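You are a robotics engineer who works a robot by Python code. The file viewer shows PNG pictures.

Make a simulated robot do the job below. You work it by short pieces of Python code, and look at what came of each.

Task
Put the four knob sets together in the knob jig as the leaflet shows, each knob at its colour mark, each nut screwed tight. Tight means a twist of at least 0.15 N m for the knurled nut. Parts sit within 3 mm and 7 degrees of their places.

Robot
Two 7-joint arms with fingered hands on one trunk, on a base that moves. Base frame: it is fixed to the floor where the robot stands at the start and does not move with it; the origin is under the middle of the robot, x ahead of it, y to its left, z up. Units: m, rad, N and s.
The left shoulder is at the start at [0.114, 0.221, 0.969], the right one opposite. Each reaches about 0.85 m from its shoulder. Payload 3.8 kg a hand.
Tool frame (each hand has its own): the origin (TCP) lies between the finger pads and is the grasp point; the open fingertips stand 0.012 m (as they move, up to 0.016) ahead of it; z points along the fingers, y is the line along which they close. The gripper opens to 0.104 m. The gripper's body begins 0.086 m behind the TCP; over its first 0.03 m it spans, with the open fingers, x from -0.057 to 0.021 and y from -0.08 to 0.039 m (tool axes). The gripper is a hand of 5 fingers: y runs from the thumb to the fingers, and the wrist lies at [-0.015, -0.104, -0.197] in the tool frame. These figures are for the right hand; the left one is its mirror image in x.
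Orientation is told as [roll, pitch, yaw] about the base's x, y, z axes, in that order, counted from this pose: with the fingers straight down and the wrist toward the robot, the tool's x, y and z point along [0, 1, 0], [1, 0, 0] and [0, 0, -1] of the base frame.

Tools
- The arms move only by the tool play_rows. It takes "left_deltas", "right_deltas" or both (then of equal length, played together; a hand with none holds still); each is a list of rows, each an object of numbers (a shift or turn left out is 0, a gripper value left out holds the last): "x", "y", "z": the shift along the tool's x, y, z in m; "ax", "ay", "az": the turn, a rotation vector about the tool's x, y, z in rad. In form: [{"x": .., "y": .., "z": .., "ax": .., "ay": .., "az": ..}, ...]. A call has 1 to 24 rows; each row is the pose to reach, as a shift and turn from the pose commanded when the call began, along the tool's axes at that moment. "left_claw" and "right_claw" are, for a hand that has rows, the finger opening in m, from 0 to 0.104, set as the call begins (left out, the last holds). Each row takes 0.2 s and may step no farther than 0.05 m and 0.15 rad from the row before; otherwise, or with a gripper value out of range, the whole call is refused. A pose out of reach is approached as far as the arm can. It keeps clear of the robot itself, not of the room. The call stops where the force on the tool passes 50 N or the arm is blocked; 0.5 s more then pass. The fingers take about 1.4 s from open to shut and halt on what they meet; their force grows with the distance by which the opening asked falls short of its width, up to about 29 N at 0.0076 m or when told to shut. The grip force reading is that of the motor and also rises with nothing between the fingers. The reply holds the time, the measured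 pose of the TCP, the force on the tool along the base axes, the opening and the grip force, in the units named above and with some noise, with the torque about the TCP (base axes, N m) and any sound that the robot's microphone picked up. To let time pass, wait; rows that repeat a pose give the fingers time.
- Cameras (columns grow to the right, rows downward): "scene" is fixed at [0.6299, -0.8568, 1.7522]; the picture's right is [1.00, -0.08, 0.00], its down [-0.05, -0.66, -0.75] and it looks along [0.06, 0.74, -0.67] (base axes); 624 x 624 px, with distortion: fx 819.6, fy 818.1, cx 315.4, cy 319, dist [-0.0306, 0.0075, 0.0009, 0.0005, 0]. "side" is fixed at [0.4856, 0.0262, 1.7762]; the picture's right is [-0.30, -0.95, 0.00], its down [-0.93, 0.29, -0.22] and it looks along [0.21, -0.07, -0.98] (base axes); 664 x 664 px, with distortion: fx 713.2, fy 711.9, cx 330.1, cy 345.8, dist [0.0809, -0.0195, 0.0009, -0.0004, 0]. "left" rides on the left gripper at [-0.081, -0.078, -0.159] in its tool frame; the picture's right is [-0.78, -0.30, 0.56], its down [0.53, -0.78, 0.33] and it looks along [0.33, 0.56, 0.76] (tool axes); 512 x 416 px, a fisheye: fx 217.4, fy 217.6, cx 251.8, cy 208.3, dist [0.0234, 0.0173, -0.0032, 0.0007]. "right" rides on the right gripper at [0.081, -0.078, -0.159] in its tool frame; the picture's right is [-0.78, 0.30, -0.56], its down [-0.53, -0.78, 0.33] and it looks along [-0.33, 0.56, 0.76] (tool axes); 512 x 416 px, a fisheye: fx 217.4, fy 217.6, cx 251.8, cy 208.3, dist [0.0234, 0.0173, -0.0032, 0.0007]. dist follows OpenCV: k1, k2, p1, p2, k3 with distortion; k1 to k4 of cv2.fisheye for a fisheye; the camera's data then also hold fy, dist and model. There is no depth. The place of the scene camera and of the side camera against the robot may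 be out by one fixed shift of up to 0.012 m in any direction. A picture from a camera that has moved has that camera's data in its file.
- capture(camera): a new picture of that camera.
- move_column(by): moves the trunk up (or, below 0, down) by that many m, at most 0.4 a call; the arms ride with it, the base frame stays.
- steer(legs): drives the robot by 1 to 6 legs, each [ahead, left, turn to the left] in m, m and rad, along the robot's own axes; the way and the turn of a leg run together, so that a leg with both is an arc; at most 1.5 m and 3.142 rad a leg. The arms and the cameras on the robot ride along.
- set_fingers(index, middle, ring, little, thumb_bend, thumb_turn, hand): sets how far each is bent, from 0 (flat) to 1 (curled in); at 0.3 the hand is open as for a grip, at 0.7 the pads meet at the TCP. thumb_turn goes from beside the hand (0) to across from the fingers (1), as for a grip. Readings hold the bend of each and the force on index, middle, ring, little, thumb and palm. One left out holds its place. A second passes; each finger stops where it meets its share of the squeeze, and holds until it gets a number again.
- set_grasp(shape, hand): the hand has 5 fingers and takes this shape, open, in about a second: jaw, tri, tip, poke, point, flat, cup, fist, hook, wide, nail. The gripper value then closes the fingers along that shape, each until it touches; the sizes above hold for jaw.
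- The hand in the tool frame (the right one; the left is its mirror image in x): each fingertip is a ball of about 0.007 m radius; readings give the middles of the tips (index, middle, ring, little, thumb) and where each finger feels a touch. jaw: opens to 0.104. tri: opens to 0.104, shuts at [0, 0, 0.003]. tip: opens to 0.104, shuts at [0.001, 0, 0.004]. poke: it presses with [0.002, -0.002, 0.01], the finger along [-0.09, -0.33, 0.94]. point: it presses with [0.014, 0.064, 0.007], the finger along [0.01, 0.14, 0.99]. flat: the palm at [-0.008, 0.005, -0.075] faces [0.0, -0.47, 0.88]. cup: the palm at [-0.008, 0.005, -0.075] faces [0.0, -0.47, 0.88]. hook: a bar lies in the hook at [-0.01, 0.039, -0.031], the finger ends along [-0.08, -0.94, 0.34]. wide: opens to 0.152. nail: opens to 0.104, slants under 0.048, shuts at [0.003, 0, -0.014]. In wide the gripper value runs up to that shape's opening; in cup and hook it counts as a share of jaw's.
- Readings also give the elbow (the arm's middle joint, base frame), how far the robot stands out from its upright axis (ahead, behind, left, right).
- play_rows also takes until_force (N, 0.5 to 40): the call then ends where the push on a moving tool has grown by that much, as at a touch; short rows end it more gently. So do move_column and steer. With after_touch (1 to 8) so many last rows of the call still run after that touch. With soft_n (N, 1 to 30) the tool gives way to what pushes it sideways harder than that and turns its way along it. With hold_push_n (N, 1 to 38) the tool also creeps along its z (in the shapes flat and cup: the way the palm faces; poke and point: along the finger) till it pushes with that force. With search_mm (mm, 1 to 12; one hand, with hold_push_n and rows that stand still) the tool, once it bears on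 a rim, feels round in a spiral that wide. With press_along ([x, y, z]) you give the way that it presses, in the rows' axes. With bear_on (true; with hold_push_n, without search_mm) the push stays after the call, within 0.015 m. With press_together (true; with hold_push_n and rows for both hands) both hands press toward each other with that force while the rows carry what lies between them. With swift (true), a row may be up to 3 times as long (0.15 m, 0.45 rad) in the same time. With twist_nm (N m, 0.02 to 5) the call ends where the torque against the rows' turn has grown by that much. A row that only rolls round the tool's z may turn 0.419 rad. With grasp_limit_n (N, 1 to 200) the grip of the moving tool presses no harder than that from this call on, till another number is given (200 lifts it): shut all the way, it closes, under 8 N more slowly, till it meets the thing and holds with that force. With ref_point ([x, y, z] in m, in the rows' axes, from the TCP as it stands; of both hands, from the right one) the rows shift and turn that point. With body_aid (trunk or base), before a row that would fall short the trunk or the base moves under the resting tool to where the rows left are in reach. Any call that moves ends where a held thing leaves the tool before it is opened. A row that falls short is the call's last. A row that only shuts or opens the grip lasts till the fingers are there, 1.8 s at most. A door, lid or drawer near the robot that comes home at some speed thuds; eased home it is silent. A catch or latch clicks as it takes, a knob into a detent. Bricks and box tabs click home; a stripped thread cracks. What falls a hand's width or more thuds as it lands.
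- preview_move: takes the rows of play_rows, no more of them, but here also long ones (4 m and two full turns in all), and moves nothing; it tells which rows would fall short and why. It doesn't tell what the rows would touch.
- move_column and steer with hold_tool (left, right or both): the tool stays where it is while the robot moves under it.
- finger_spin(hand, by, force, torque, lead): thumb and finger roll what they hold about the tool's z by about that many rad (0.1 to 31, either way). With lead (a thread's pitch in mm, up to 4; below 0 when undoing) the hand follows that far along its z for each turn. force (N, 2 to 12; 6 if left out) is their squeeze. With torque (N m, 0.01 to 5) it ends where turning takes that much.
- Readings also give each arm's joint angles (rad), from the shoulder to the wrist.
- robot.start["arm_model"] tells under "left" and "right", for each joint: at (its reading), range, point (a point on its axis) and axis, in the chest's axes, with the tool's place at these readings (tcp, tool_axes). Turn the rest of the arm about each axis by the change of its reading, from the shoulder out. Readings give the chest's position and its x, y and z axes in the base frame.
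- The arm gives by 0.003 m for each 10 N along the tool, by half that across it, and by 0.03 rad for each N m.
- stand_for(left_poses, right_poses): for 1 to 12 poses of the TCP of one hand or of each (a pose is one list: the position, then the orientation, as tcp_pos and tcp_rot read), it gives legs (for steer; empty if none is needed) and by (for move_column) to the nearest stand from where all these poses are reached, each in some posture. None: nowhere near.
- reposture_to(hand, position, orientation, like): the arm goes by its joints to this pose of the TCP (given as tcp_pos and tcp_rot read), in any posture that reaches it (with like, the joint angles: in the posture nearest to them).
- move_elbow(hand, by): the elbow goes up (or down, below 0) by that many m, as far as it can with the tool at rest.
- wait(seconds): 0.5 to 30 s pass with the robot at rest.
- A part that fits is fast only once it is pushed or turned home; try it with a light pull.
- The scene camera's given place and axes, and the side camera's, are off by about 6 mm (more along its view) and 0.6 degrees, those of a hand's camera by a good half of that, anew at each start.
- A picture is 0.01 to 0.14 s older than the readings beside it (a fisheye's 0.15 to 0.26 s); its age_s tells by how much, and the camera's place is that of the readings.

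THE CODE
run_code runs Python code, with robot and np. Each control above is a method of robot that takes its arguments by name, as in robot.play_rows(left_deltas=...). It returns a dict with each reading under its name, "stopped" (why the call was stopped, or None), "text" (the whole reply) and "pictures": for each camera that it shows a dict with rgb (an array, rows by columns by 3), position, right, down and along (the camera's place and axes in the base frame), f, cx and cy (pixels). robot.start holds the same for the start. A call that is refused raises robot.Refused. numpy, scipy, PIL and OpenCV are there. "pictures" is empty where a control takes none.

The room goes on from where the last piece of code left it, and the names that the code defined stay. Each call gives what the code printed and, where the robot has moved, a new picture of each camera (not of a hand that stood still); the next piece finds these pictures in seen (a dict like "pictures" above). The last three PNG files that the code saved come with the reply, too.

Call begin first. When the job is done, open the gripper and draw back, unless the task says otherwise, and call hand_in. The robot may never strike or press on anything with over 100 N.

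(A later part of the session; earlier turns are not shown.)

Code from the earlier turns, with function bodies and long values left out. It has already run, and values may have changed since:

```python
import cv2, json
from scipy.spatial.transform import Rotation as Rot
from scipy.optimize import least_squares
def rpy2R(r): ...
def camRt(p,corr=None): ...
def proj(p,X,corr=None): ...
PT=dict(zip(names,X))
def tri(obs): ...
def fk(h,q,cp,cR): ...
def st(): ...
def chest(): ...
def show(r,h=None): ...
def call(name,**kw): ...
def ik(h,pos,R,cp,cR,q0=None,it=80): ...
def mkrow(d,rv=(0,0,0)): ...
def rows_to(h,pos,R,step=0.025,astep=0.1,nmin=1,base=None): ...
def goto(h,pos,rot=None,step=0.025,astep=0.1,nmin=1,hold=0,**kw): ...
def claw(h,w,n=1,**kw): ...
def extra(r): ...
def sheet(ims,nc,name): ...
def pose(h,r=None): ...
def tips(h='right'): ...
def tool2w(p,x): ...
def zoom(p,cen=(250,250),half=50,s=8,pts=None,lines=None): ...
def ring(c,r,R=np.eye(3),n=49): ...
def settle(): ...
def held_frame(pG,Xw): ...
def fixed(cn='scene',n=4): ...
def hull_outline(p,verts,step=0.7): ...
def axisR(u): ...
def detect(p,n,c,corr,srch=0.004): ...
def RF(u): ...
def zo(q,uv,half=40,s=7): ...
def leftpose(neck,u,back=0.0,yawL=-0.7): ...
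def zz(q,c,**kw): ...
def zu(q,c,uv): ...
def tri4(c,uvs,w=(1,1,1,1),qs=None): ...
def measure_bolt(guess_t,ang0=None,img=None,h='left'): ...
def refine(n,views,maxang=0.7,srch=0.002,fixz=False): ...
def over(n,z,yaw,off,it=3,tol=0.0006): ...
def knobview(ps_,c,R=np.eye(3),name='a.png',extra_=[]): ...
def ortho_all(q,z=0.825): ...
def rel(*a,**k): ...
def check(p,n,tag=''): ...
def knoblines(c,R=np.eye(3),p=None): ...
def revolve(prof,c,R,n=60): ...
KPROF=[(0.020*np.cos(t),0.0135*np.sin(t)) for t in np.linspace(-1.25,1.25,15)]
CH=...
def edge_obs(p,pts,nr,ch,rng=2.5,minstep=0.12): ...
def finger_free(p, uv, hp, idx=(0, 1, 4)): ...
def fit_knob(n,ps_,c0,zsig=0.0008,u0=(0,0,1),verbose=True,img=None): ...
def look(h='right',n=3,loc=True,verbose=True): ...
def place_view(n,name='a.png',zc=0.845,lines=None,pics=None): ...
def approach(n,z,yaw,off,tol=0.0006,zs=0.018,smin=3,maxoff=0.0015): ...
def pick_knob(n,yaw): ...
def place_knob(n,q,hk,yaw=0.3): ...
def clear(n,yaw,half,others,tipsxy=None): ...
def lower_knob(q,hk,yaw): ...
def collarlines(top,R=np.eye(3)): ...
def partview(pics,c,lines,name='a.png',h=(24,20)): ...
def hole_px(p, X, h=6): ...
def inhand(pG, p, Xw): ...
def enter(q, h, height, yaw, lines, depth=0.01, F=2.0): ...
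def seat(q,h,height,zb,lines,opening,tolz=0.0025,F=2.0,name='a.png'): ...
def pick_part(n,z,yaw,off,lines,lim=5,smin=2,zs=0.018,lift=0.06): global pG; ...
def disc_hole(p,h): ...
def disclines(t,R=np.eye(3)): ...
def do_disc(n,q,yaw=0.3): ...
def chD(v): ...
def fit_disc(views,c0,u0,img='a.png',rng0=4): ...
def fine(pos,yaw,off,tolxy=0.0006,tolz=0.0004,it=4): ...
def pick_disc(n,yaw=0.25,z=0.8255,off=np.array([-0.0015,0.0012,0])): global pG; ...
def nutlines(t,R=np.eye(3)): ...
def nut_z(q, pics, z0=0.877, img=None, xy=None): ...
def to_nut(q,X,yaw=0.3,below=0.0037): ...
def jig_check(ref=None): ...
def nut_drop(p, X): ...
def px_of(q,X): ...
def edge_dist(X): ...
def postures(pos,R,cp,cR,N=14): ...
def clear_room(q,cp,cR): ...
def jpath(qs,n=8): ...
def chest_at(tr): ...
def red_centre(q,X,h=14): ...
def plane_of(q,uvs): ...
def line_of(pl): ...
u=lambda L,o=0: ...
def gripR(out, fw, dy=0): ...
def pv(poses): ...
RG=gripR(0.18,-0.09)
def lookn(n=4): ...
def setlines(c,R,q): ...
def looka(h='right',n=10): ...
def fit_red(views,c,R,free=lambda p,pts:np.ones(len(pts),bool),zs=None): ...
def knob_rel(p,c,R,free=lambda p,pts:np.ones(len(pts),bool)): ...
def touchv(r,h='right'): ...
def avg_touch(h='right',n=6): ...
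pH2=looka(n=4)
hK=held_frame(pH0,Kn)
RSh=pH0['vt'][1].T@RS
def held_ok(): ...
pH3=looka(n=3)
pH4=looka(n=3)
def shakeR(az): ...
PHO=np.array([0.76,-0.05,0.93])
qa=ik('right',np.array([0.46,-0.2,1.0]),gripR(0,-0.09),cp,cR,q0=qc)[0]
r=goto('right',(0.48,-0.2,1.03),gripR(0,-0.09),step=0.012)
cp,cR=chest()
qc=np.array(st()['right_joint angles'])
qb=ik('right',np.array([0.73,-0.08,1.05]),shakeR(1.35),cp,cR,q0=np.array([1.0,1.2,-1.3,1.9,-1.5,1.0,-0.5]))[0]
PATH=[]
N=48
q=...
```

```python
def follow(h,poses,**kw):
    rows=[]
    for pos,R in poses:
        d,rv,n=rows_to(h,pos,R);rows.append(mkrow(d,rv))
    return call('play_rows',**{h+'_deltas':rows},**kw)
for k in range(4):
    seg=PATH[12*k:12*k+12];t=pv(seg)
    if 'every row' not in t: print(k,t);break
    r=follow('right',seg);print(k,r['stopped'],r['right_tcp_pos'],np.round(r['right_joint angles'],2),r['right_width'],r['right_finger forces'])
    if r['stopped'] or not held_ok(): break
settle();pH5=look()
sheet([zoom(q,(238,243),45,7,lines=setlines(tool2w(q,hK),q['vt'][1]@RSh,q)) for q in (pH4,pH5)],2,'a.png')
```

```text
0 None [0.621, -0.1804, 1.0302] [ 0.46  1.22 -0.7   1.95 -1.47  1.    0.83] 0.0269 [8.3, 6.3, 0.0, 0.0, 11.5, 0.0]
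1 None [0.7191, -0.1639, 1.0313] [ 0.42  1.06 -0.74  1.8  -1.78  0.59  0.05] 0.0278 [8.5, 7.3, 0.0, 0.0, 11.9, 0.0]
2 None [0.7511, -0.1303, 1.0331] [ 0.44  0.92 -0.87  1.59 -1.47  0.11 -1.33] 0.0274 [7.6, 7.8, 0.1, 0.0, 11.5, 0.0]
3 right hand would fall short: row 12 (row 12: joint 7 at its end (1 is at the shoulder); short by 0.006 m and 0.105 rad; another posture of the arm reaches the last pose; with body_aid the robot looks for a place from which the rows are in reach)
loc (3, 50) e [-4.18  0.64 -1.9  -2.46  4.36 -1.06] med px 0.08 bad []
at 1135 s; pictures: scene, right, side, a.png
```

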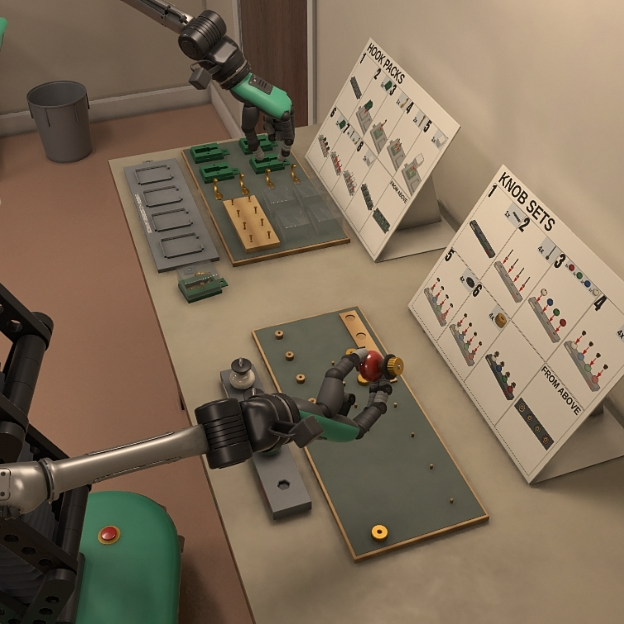

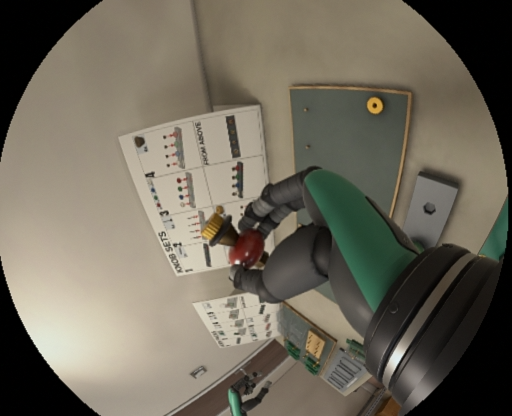

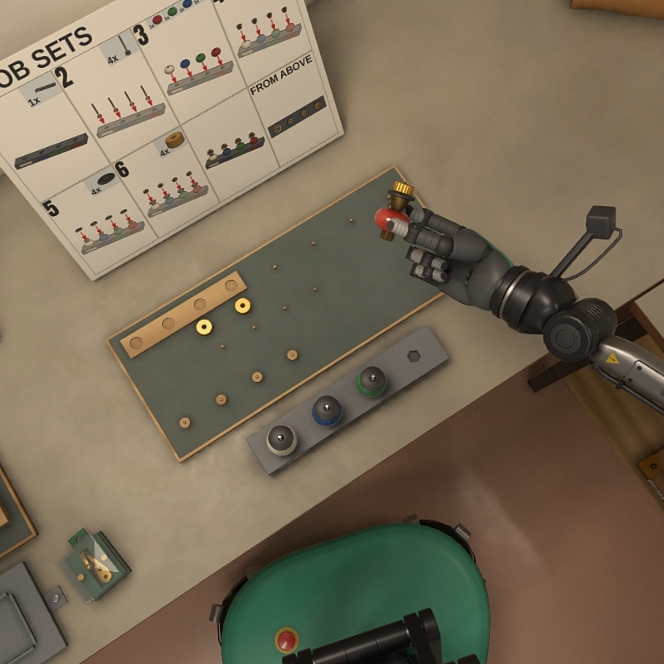

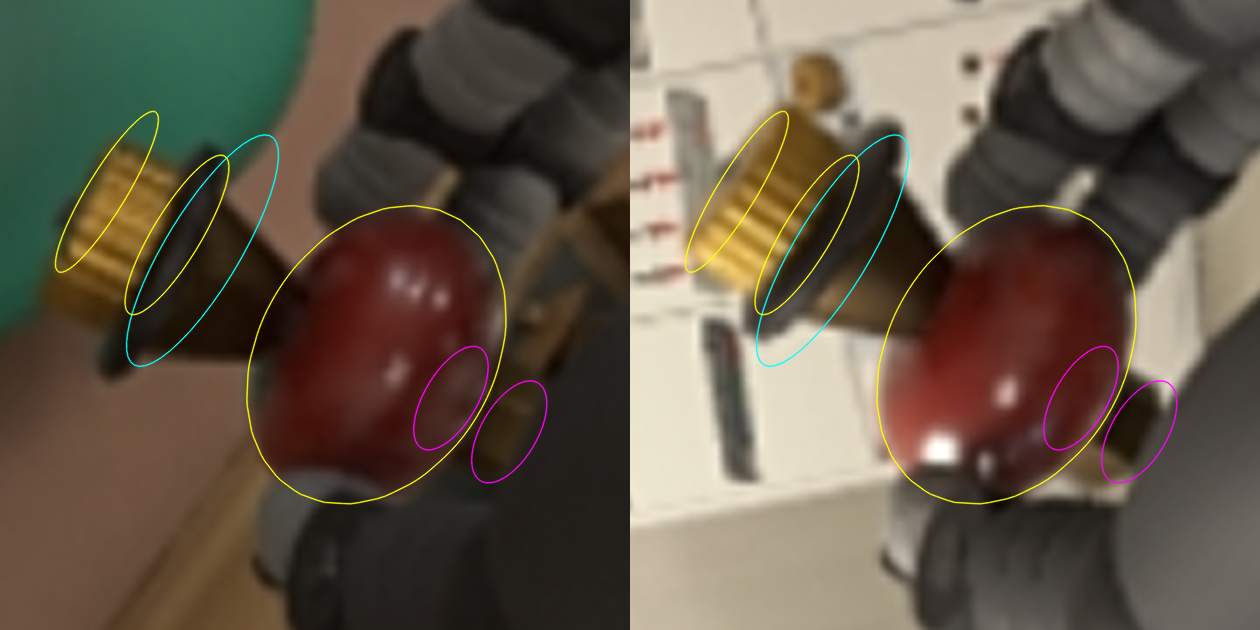

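```python
r=call('move_column',by=-0.17,hold_tool='both');show(r);print(extra(r),r['trunk travel left (down, up)'],r['right_elbow'],held_ok())
from scipy.spatial.transform import Slerp
def interp(h,pos,R,n):
    p0,R0=pose(h);sl=Slerp([0,1],Rot.from_matrix([R0,R]));return [(p0+(np.array(pos)-p0)*s,sl(s).as_matrix()) for s in np.arange(1,n+1)/n]
cp,cR=chest()
for az in (0.9,1.1,1.3,1.5):
    P_=interp('right',[0.75,-0.07,1.0],shakeR(az),18);print(az,pv(P_))
```

```text
t=1137.7 stopped=None
 left pos [0.6415 0.3805 1.0506] rot [-0.002  0.    -0.208] F [0.2, 0.0, 0.0] M [-0.05, -0.03, 0.0] w 0.0203 gf 0.1 ff [0.0, 0.0, 0.1, 0.1, 0.0, 0.0] q [ 2.26  1.57 -1.92  2.11  1.47 -1.15  0.37]
 right pos [ 0.7507 -0.1299  1.0337] rot [ 1.92   0.982 -0.326] F [-0.5, 0.1, -1.3] M [-0.01, 0.03, 0.0] w 0.0262 gf 11.8 ff [7.4, 6.2, 0.0, 0.0, 11.5, 0.0] q [ 0.49  1.15 -0.53  2.05 -2.05  0.44 -0.5 ]
[] [-0.25, 0.206] [0.2937, -0.434, 1.0639] True
0.9 every row is in reach
1.1 every row is in reach
1.3 every row is in reach
1.5 every row is in reach
at 1138 s; pictures: scene, side
```

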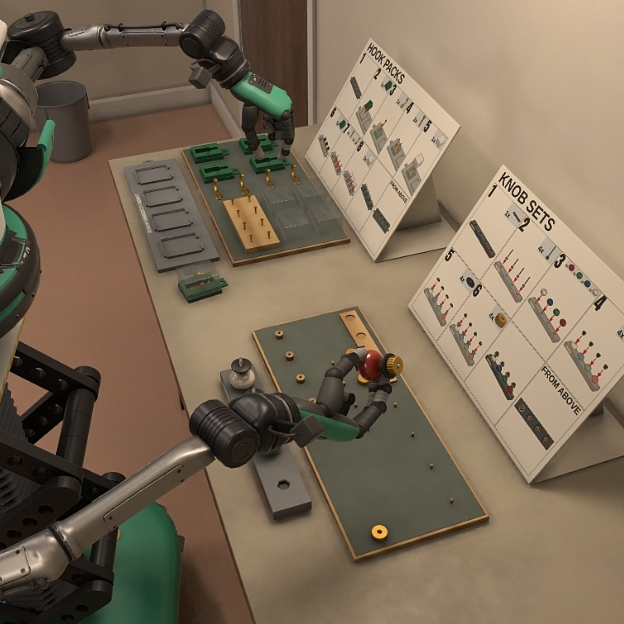

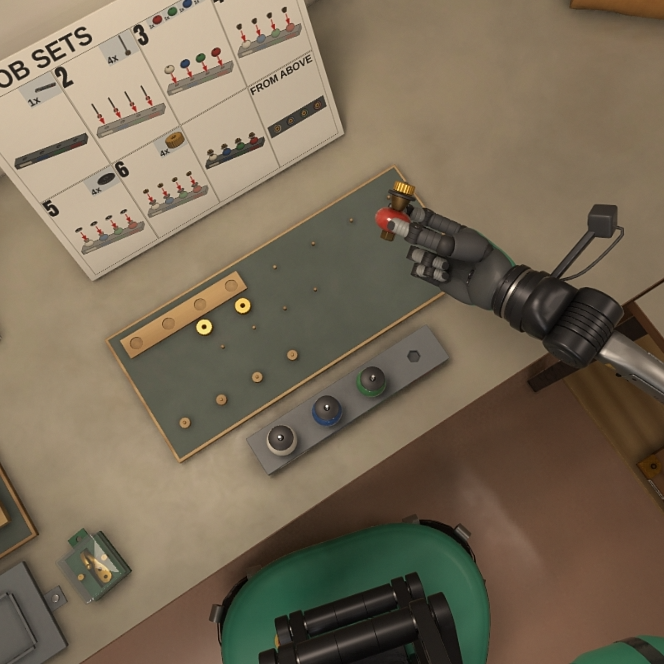

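```python
RH=shakeR(1.3)
r=follow('right',interp('right',[0.77,-0.06,1.0],RH,22));print(r['stopped'],np.round(r['right_joint angles'],2),r['right_elbow'],held_ok())
if held_ok() and not r['stopped']:
    print(pv([(np.array([0.78,-0.05,0.94]),RH)]))
    r=goto('right',[0.78,-0.05,0.94],RH,step=0.008);show(r,'right');print(r['right_elbow'])
    call('set_grasp',shape='tri',hand='left');claw('left',0.034,n=4,grasp_limit_n=7)
    r=goto('left',[0.75,0.05,1.04],[0,0,-0.5],step=0.03);show(r,'left');settle()
    pR=look('right');pL=look('left');ps=fixed('scene');pd=fixed('side')
    cK=tool2w(pR,hK);RW=pR['vt'][1]@RSh
    sheet([zoom(q,px_of(q,cK+RW[:,2]*0.008),*((48,5) if q['cam'] in('right','left') else (40,6)),lines=setlines(cK,RW,q)) for q in (pR,pL,ps,pd)],4,'a.png')
```

```text
None [ 0.63  0.92 -0.82  1.76 -2.62 -0.06 -1.1 ] [0.3389, -0.3934, 1.0171] True
every row is in reach
t=1144.3 stopped=None
 right pos [ 0.7812 -0.0505  0.9404] rot [ 1.571 -0.001 -0.273] F [0.0, -0.7, -1.6] M [-0.02, 0.01, -0.01] w 0.0284 gf 11.7 ff [6.7, 6.2, 0.0, 0.1, 12.0, 0.0] q [ 0.68  0.84 -0.95  1.59 -2.43 -0.19 -1.33]
[0.3511, -0.373, 1.0028]
t=1150.7 stopped=None
 left pos [0.7499 0.0487 1.0392] rot [-0.003 -0.002 -0.502] F [0.3, 0.0, 0.0] M [0.01, -0.02, -0.01] w 0.0357 gf 0.1 ff [0.0, 0.0, 0.0, 0.1, 0.0, 0.0] q [ 2.03  0.51 -1.83  1.62  1.47 -0.94  0.7 ]
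loc (3, 51) e [-2.98 -0.92  0.39  0.09  1.38  0.83] med px 0.07 bad []
loc (6, 22) e [ 0.79 -0.39  0.37 -0.42 -1.98  0.27] med px 0.06 bad []
at 1151 s; pictures: scene, right, left, side, a.png
```

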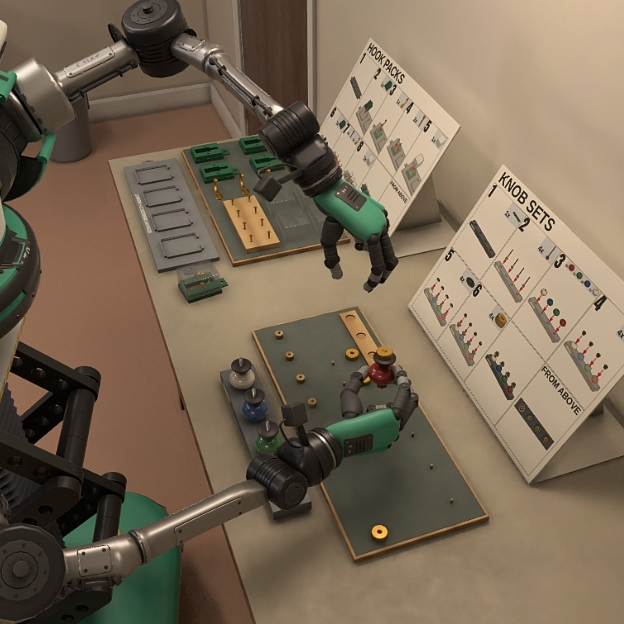

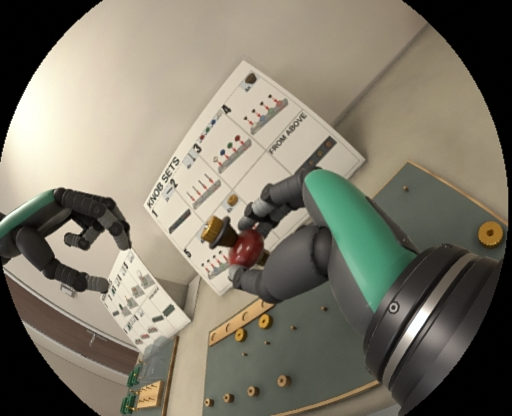

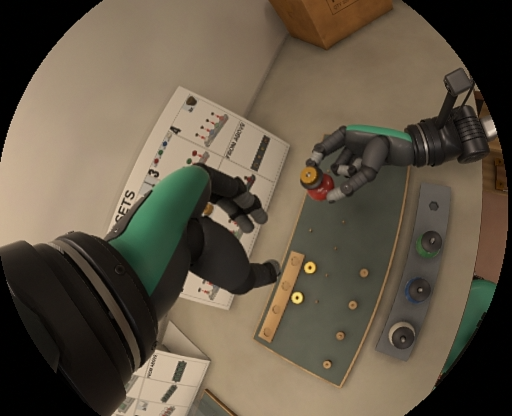

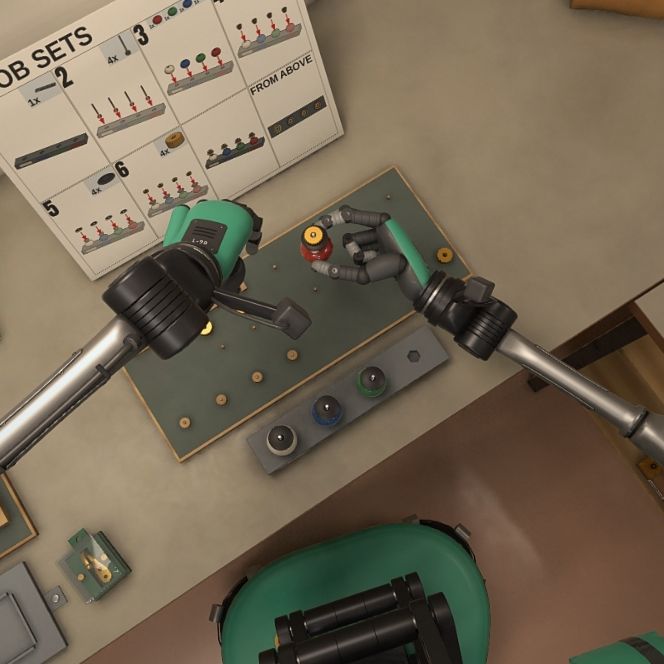

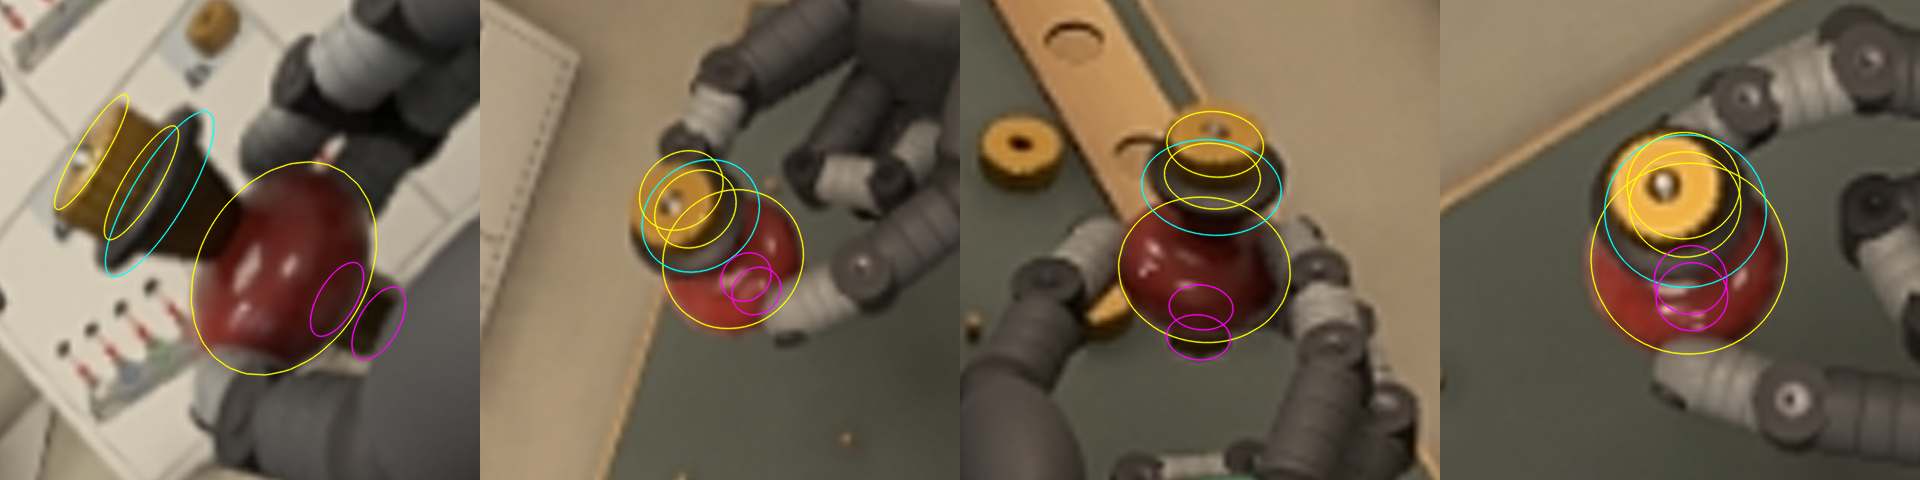

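```python
def nut_top(pics,X0,srch=0.004,verbose=True):
    X0=np.array(X0,float)
    for k in range(3):
        o=[];inf=[]
        for p in pics:
            X_,par,s=detect(p,'N',X0,p['corr'],srch if k==0 else 0.002);inf.append((p['cam'],np.round((X_-X0)[:2]*1e3,2).tolist(),round(float(par[0]),1),round(s,1)))
            if s>2: o.append((p,proj(p,X_,p['corr']),p['corr']))
        if len(o)>1: X0=tri(o)
    if verbose: print('  nut top',np.round(X0,4),inf)
    return X0
# bolt tip picked by eye as a start
tip0=tri([(q,(np.array(w)+.5)/s-.5+[int(px_of(q,cK+RW[:,2]*0.008)[0]-h),int(px_of(q,cK+RW[:,2]*0.008)[1]-h)],q['corr']) for q,w,h,s in [(pR,(80,160),48,5),(pL,(673-480,205),48,5),(ps,(1215-960,131),40,6),(pd,(1664-1440,185),40,6)]]);print(tip0)
NT=nut_top([pL,pd],tip0-[0,0,0.001],0.002)
def freeR(p,pts): return finger_free(p,pts,pR)
def fit_red2(views,c,R):
    c=np.array(c,float)
    for it in range(3):
        ob=[]
        for p in views:
            pts,nr=hull_outline(p,revolve(KPROF,c,R));off,ok,w=edge_obs(p,pts,nr,CH['Kr'],2.5 if it<1 else 1.5);ok&=freeR(p,pts)
            top=np.vstack([ring(c+R[:,2]*z,r,R,30) for r,z in [(0.0175,0.028),(0.008,0.013),(0.012,0.04),(0.009,-0.02)]]);hull=cv2.convexHull(px_of(p,top).astype(np.float32))
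            ok&=np.array([cv2.pointPolygonTest(hull,(float(a),float(b)),True)<-1 for a,b in pts])
            J=np.stack([(px_of(p,c+e*1e-4)-px_of(p,c))/1e-4 for e in np.eye(3)],1);ob.append((nr[ok]@J,off[ok]))
        g0=np.array([-0.9 if p['cam'] in('right','left') else -0.3 for p in views])
        def res(v): return np.concatenate([(o[0]@v[:3]+v[3+i]-o[1])/0.5 for i,o in enumerate(ob)]+[(v[3:]-g0)/0.25])
        s=least_squares(res,np.r_[0,0,0,g0],loss='soft_l1',x_scale=[1e-3]*3+[1]*len(ob));c=c+s.x[:3]
    print('  knob',np.round(c,4),'grow',np.round(s.x[3:],2),[len(o[1]) for o in ob]);return c
cK2=fit_red2([pR,pL,ps,pd],cK,RW);ax=NT-cK2;print('axis',np.round(ax*1e3,1),np.round(np.degrees(ax[:2]/ax[2]),1),'knob in right hand',np.round(held_frame(pR,cK2)*1e3,1))
RW2=axisR(ax)
sheet([zoom(q,px_of(q,cK2+RW2[:,2]*0.008),*((48,5) if q['cam'] in('right','left') else (40,6)),lines=setlines(cK2,RW2,q)) for q in (pR,pL,ps,pd)],4,'a.png')
```

```text
[ 0.7825 -0.0455  0.9815]
  nut top [ 0.7846 -0.0463  0.9767] [('left', [-0.13, -0.01], 10.8, np.float64(4.9)), ('side', [0.01, 0.1], 10.6, np.float64(8.4))]
  knob [ 0.7808 -0.0485  0.9426] grow [-0.89 -0.69 -0.58 -0.7 ] [3, 30, 9, 31]
axis [ 3.8  2.1 34.1] [6.4 3.6] knob in right hand [-0.3 -0.6  1.7]
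at 1151 s; pictures: a.png
```

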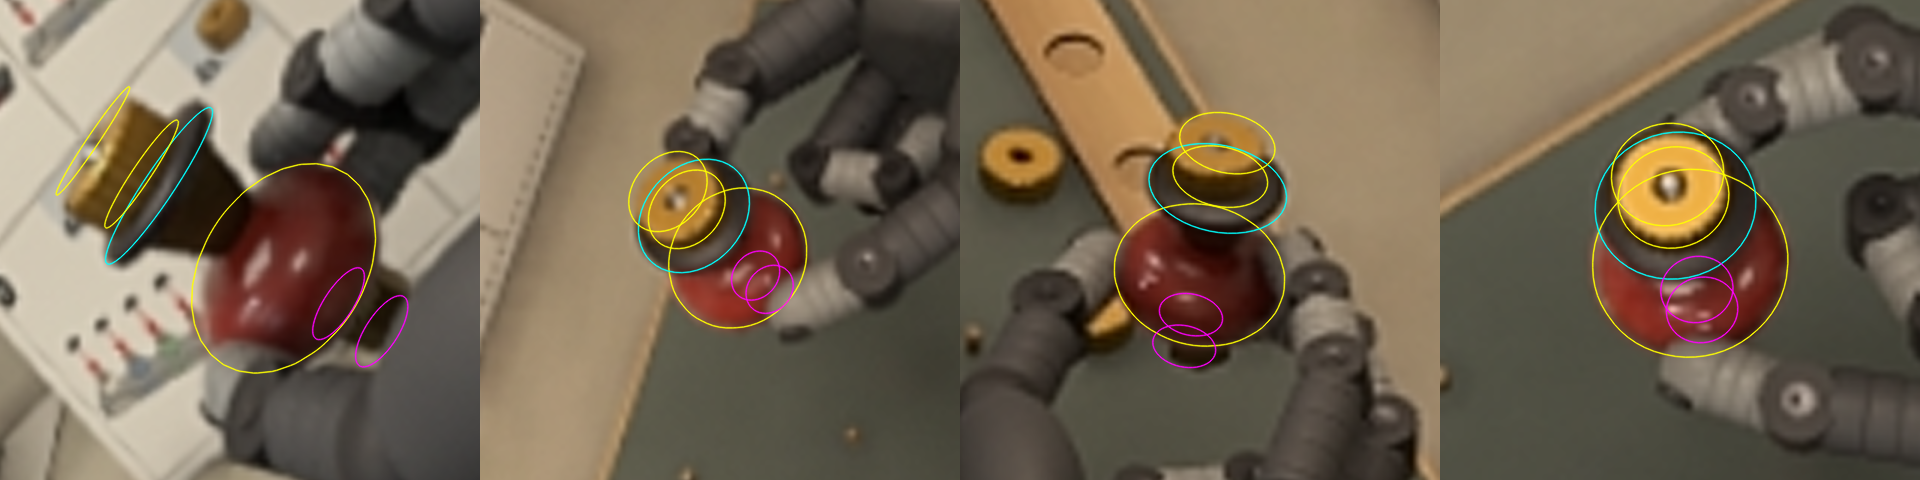

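```python
ax=np.array([2.0,2.6,38.7]);ax/=np.linalg.norm(ax);rv=np.cross(ax,[0,0,1.])
r=rel('right',[0,0,0],n=4,rv=rv,hold=1);settle()
pR=look('right');NT0=np.array([0.7808,-0.0483,0.980])
YL=-0.5
r=goto('left',NT0+[0,0,0.05],[0,0,YL],step=0.02);settle()
pL=look('left');pR=look('right');ps=fixed('scene');pd=fixed('side');print(tips('left'))
cK=tool2w(pR,[-0.0012,0.0,0.0017]);print(cK)
def bigsheet(c,R,name='a.png',pics=None,dz=0.012):
    pics=pics or (pR,pL,ps)
    sheet([zoom(q,px_of(q,c+R[:,2]*dz),*((40,8) if q['cam'] in('right','left') else (32,10)),lines=setlines(c,R,q)) for q in pics],len(pics),name)
def setlines(c,R,q):
    V=revolve(KPROF,c,R);uv=px_of(q,V);h=cv2.convexHull(uv.astype(np.float32),returnPoints=False)[:,0];u=R[:,2]
    return [(V[np.r_[h,h[0]]],(255,255,0)),(ring(c+u*0.027,.016,R),(0,255,255)),(ring(c+u*0.0295,.011,R),(255,255,0)),(ring(c+u*0.0385,.011,R),(255,255,0)),(ring(c+u*0.0385,.003,R),(255,0,0)),(ring(c-u*0.0205,.0075,R),(255,0,255))]
bigsheet(cK,np.eye(3))
print(detect(pL,'N',cK+[0,0,0.0385],pL['corr'],0.004))
```

```text
loc (2, 46) e [-1.45 -0.22 -0.42 -0.66  1.67 -0.4 ] med px 0.07 bad []
loc (8, 11) e [ 0.21 -0.3   1.3   2.57  2.04 -0.61] med px 0.09 bad []
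loc (2, 44) e [-1.4  -0.35 -0.41 -0.63  1.36 -0.46] med px 0.07 bad []
[[-0.0083  0.0243  0.0039]
 [ 0.0084  0.0236  0.0045]
 [ 0.0248 -0.0063 -0.0556]
 [ 0.0362 -0.0077 -0.0616]
 [ 0.     -0.0268  0.0033]]
[ 0.7818 -0.0474  0.9426]
(array([ 0.7804, -0.0473,  0.9811]), array([10.6814]), np.float64(5.645432949066162))
at 1155 s; pictures: scene, right, left, side, a.png
```

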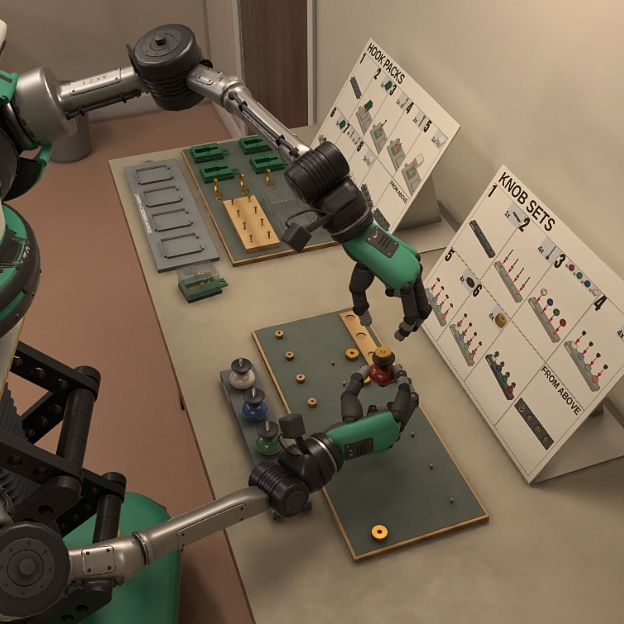

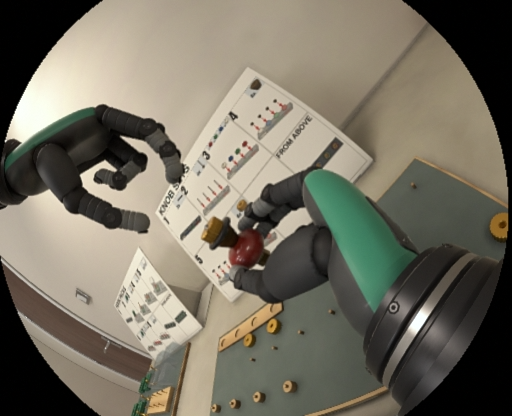

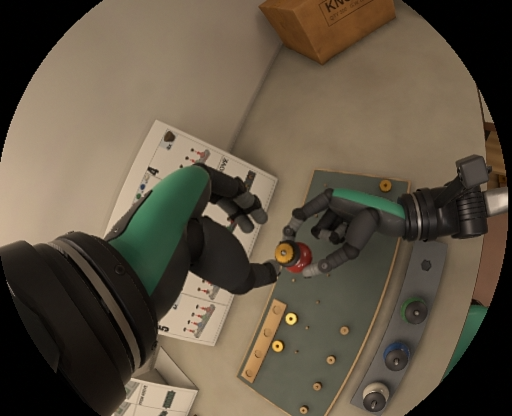

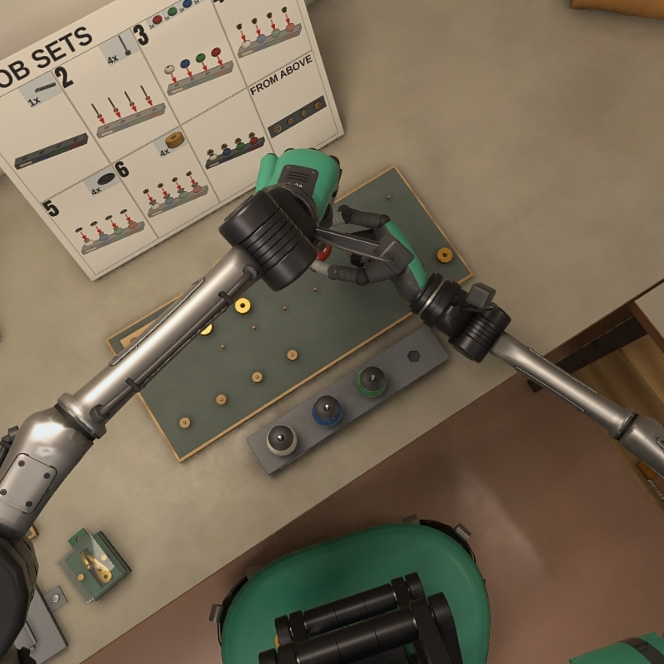

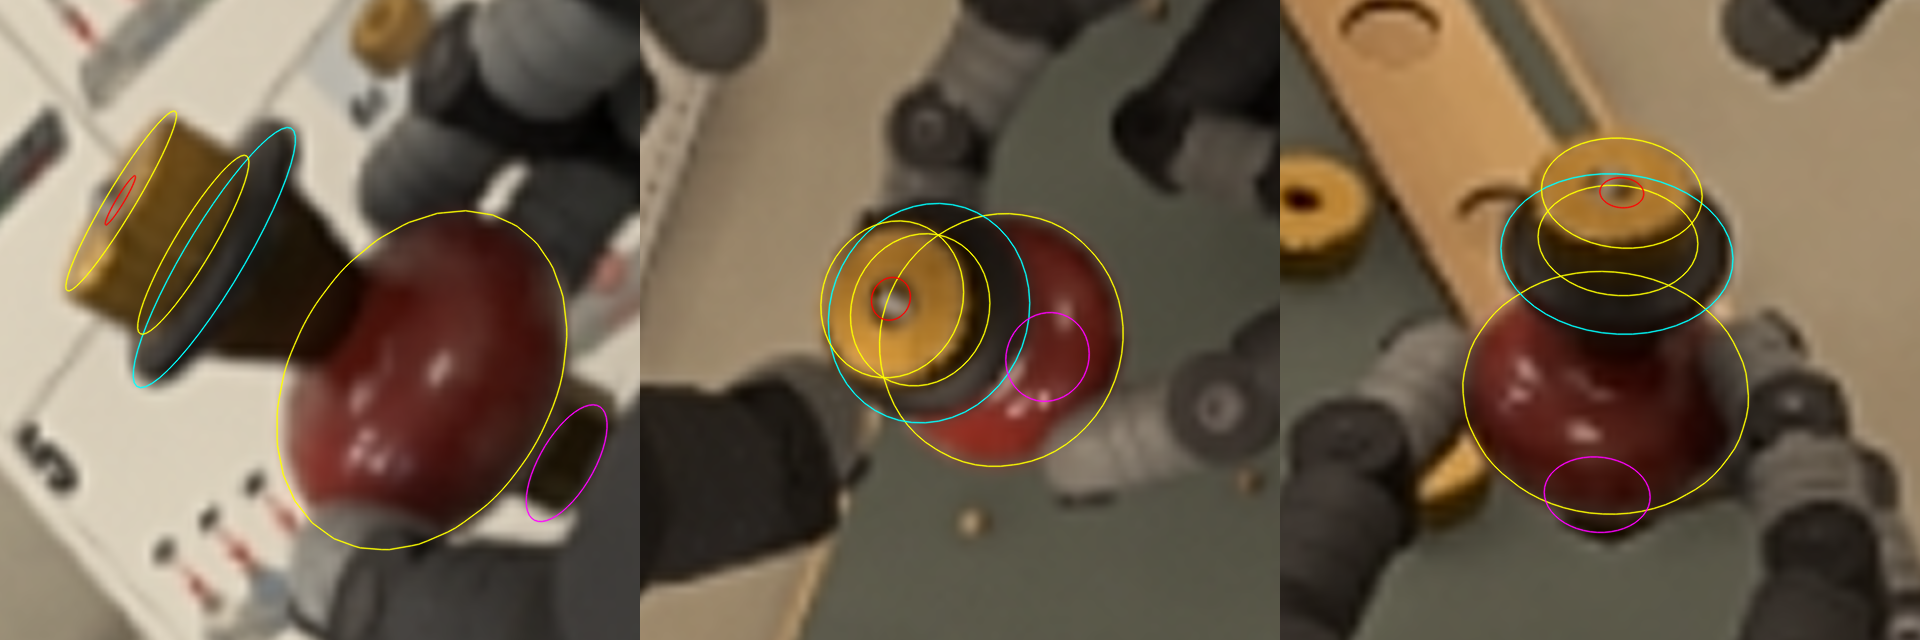

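```python
NT=np.array([0.7806,-0.0473,0.981]);offL=np.array([-0.0014,0.0,0.0036]);RL=rpy2R([0,0,YL])
def left_err(below=0.003):
    p=look('left',verbose=False);X_,par,s=detect(p,'N',NT,p['corr'],0.003)
    e=X_-[0,0,below]-tool2w(p,offL);rv=Rot.from_matrix(RL@p['vt'][1].T).as_rotvec();print('  left err',np.round(e*1e3,2),'score %.1f'%s,np.round((X_-NT)[:2]*1e3,1),np.round(rv*1e3,1));return p,e,rv
pL,e,rv=left_err();r=rel('left',e+[0,0,0.018],n=5,rv=rv);settle()
pL,e,rv=left_err();r=rel('left',e+[0,0,0.001],n=8,until_force=2.5);print(r['stopped']);settle()
for k in range(3):
    pL,e,rv=left_err()
    if np.linalg.norm(e[:2])<0.0006 and abs(e[2])<0.0007: break
    rel('left',e*0.85,n=1,hold=1);settle()
pR=look('right',verbose=False);ps=fixed('scene')
TL=tool2w(pL,tips('left')[[0,1,4]]+[-0.0014,0.0003,0])
def balls(q,T,r=0.007):
    R,t=camRt(q,q['corr']);return [(ring(x,r,axisR((t-x)*np.sign((t-x)[2]))),(0,255,0)) for x in T]
sheet([zoom(q,px_of(q,cK+[0,0,0.025]),*((40,8) if q['cam'] in('right','left') else (32,10)),lines=setlines(cK,np.eye(3),q)+balls(q,TL)) for q in (pR,pL,ps)],3,'a.png')
```

```text
left err [  0.65   0.61 -50.81] score 5.7 [-0.2 -0. ] [-1.8  3.4 -1.7]
  left err [ -0.33  -1.6  -19.09] score 3.6 [-1.1 -0.1] [-3.  -6.1 -2.1]
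None
  left err [-0.72  0.65 -1.03] score 2.7 [-0.9 -0.8] [-3.  -7.2 -2.3]
  left err [-0.42 -0.39 -0.39] score 2.8 [-1.2 -0.4] [-2.7 -5.9 -1.8]
at 1161 s; pictures: scene, left, side, a.png
```

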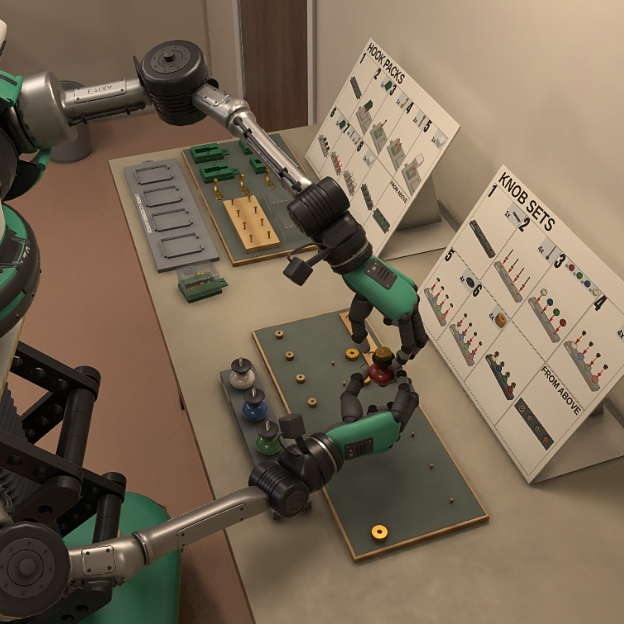

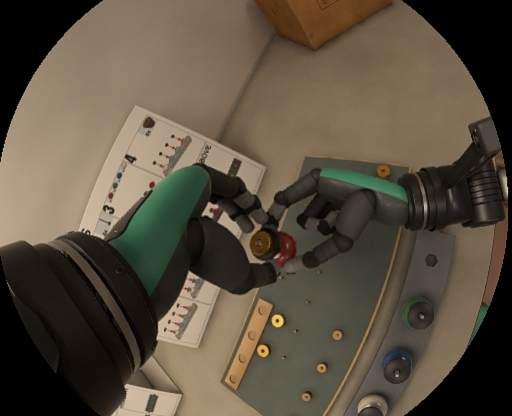

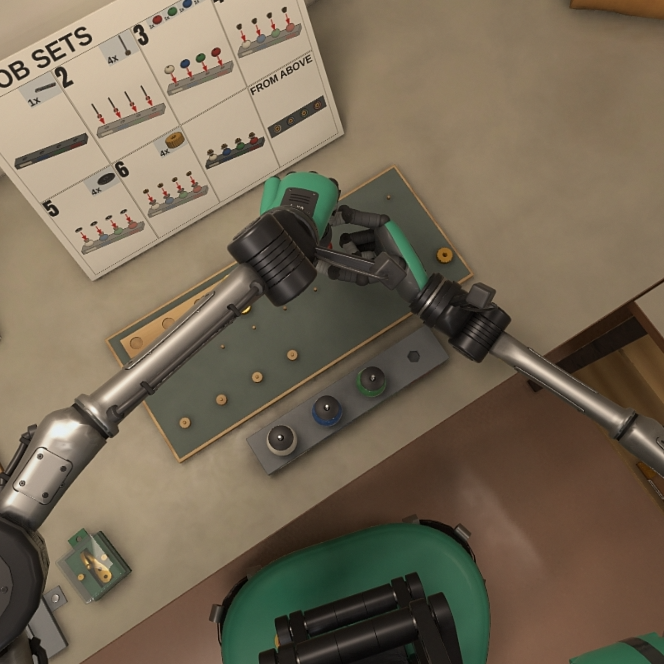

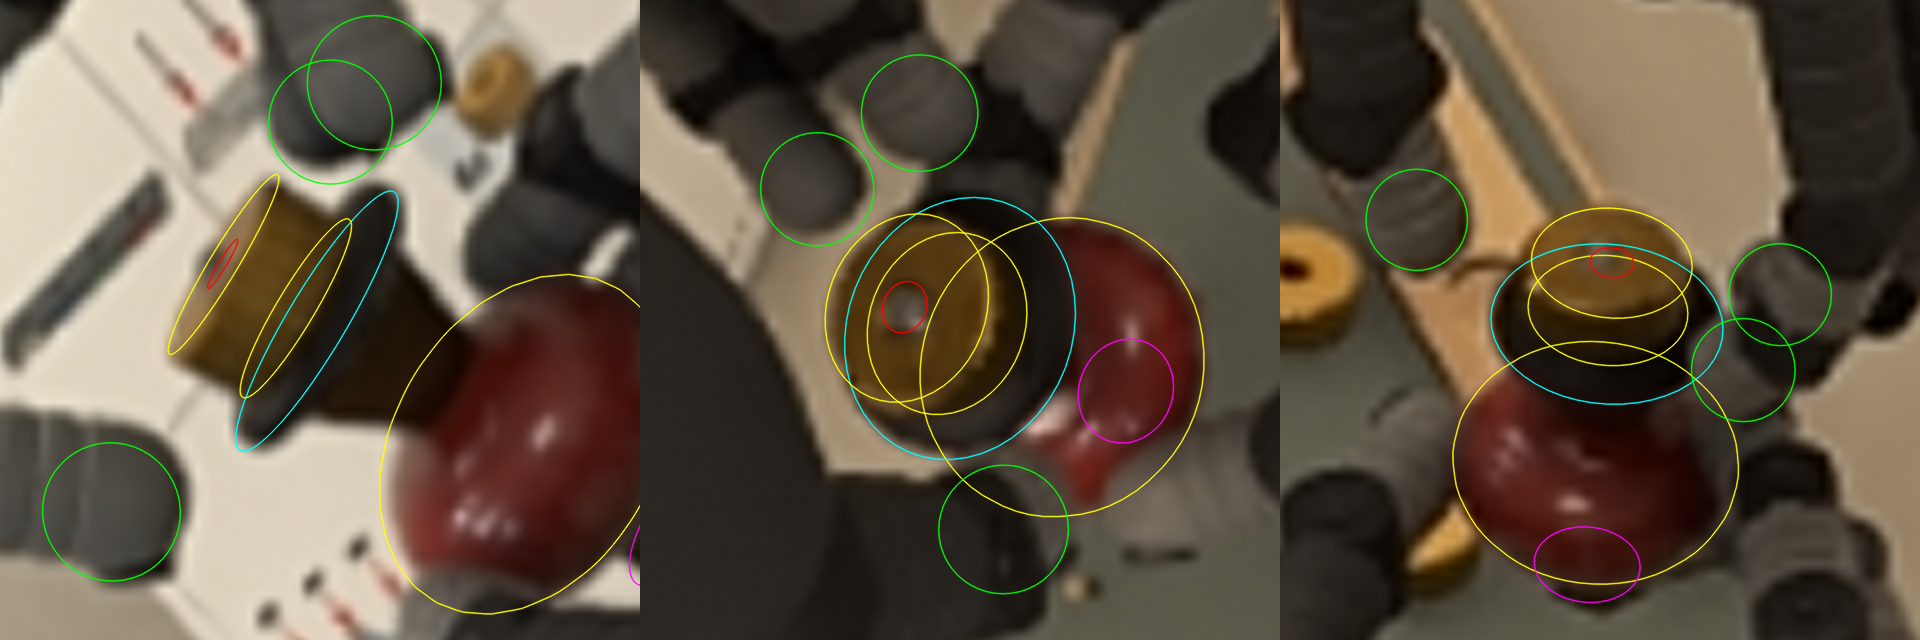

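```python
rel('left',[0,0,-0.0008],n=1,hold=1);settle();pLG=look('left',verbose=False);print(np.round(held_frame(pLG,NT)*1e3,2))
r=claw('left',0.0,n=5,grasp_limit_n=7);r=claw('left',0.0,n=3,grasp_limit_n=10);show(r)
print(*avg_touch('left',4),sep='\n')
pL=look('left',verbose=False);pR=look('right',verbose=False);ps=fixed('scene')
TL=tool2w(pL,tips('left')[[0,1,4]]+[-0.0014,0.0003,0])
sheet([zoom(q,px_of(q,cK+[0,0,0.025]),*((40,8) if q['cam'] in('right','left') else (32,10)),lines=setlines(cK,np.eye(3),q)) for q in (pR,pL,ps)],3,'a.png')
```

```text
[-0.53  1.17  0.55]
t=1165.3 stopped=None
 left pos [ 0.7795 -0.0469  0.9816] rot [ 0.001  0.006 -0.498] F [0.7, -1.2, 0.7] M [-0.02, -0.1, -0.02] w 0.0154 gf 9.6 ff [4.1, 5.2, 0.1, 0.1, 8.3, 0.0] q [ 1.89  0.16 -1.86  1.27  1.42 -0.88  0.75]
 right pos [ 0.7817 -0.0503  0.9419] rot [ 1.65  -0.029 -0.274] F [-1.5, -0.5, -1.9] M [0.01, 0.05, 0.02] w 0.0281 gf 11.9 ff [6.8, 7.0, 0.1, 0.0, 12.2, 0.0] q [ 0.66  0.79 -0.95  1.53 -2.44 -0.3  -1.34]
[[ -4.77   8.93   5.58]
 [  4.8   14.92  11.75]
 [ -0.15 -10.3    3.12]]
[[ 5.22 -2.77  1.88]
 [-4.2  -2.28  7.35]
 [ 0.15  4.9   0.32]]
at 1167 s; pictures: scene, left, side, a.png
```

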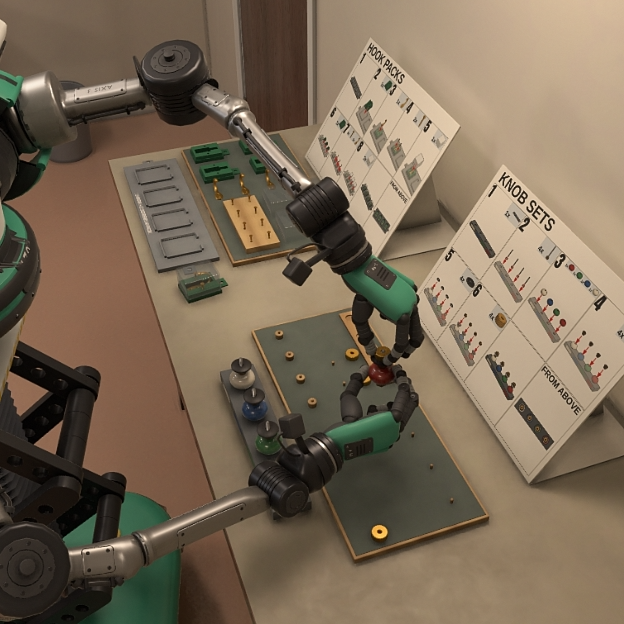

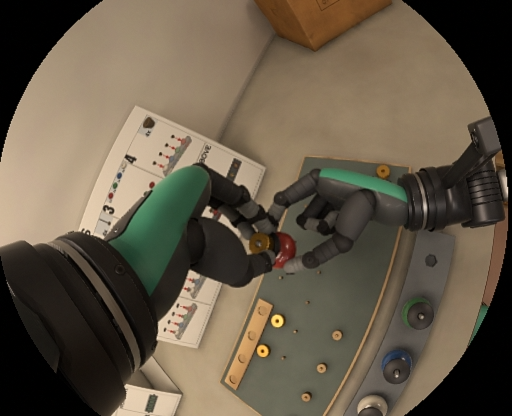

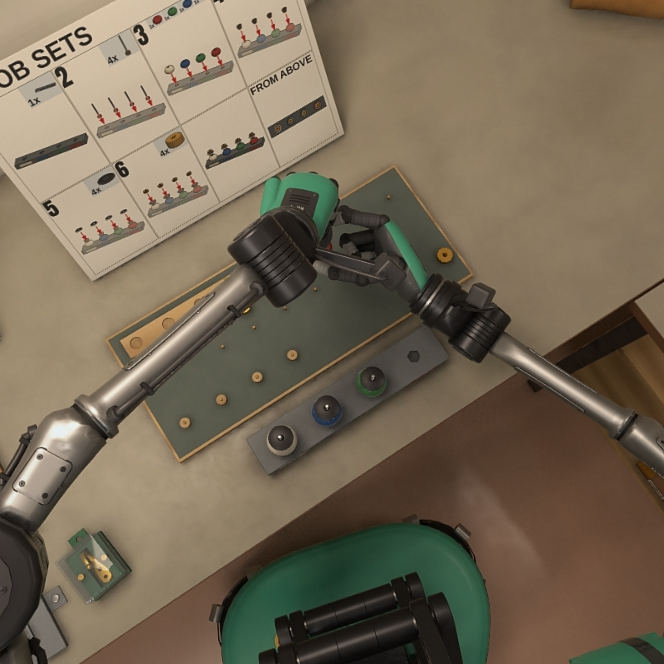

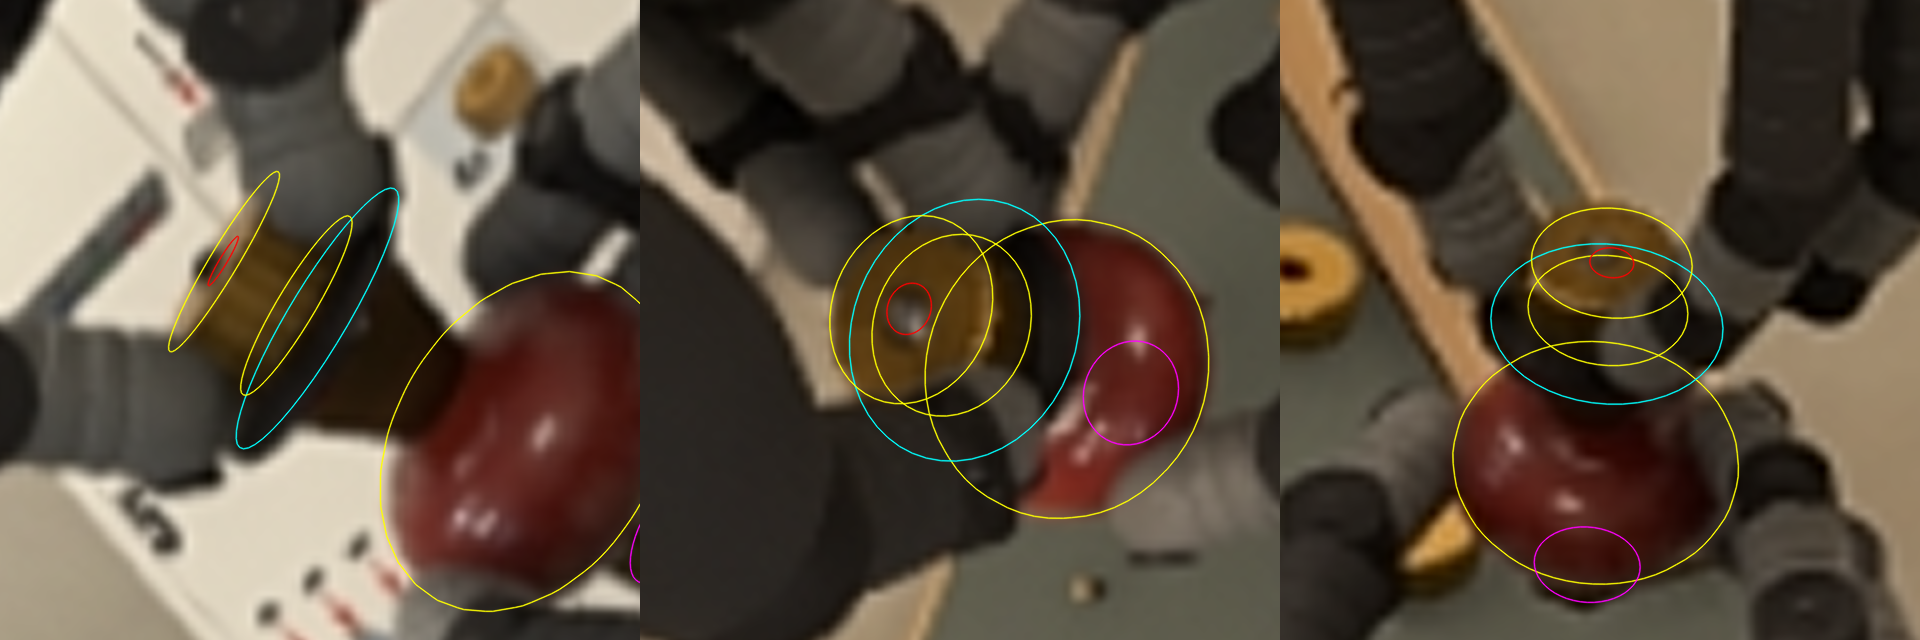

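```python
r=claw('left',0.032,n=4);settle()
offL=np.array([-0.0012,0.0003,0.0036])
for k in range(4):
    pL,e,rv=left_err(below=0.0016)
    if np.linalg.norm(e[:2])<0.0007 and abs(e[2])<0.0004: break
    rel('left',e*0.85,n=1,hold=1);settle()
pLG=pL
r=claw('left',0.0,n=5,grasp_limit_n=7);r=claw('left',0.0,n=3,grasp_limit_n=10);show(r)
print(*avg_touch('left',4),sep='\n')
pL=look('left',verbose=False);pR=look('right',verbose=False);ps=fixed('scene')
sheet([zoom(q,px_of(q,cK+[0,0,0.025]),*((40,8) if q['cam'] in('right','left') else (32,10)),lines=setlines(cK,np.eye(3),q)) for q in (pR,pL,ps)],3,'a.png')
```

```text
left err [-1.21  0.59  1.39] score 2.9 [-2.3  0.4] [-3.  -6.4 -1.8]
  left err [0.31 0.2  0.8 ] score 2.7 [-1.6 -0.1] [-2.6 -6.8 -1.6]
  left err [-0.06 -0.42  0.04] score 2.8 [-1.5 -0.5] [-3.1 -6.6 -1.7]
t=1175.3 stopped=None
 left pos [ 0.7787 -0.0455  0.9834] rot [-0.001  0.007 -0.497] F [-0.9, 0.5, 1.0] M [0.01, 0.04, 0.01] w 0.0114 gf 10.0 ff [4.9, 6.2, 0.0, 0.0, 9.9, 0.0] q [ 1.93  0.16 -1.89  1.28  1.46 -0.87  0.75]
 right pos [ 0.7818 -0.0506  0.9418] rot [ 1.65  -0.032 -0.274] F [-0.3, -1.1, -3.1] M [0.0, -0.01, -0.01] w 0.0281 gf 11.5 ff [7.1, 7.2, 0.0, 0.1, 11.6, 0.0] q [ 0.66  0.8  -0.94  1.55 -2.43 -0.29 -1.34]
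[[ -6.     8.22   4.05]
 [  5.88   9.8    5.03]
 [  0.   -10.5    3.9 ]]
[[ 2.85 -2.62 -0.05]
 [-2.52 -3.7   1.07]
 [ 0.4   5.6   0.6 ]]
at 1177 s; pictures: scene, left, side, a.png
```

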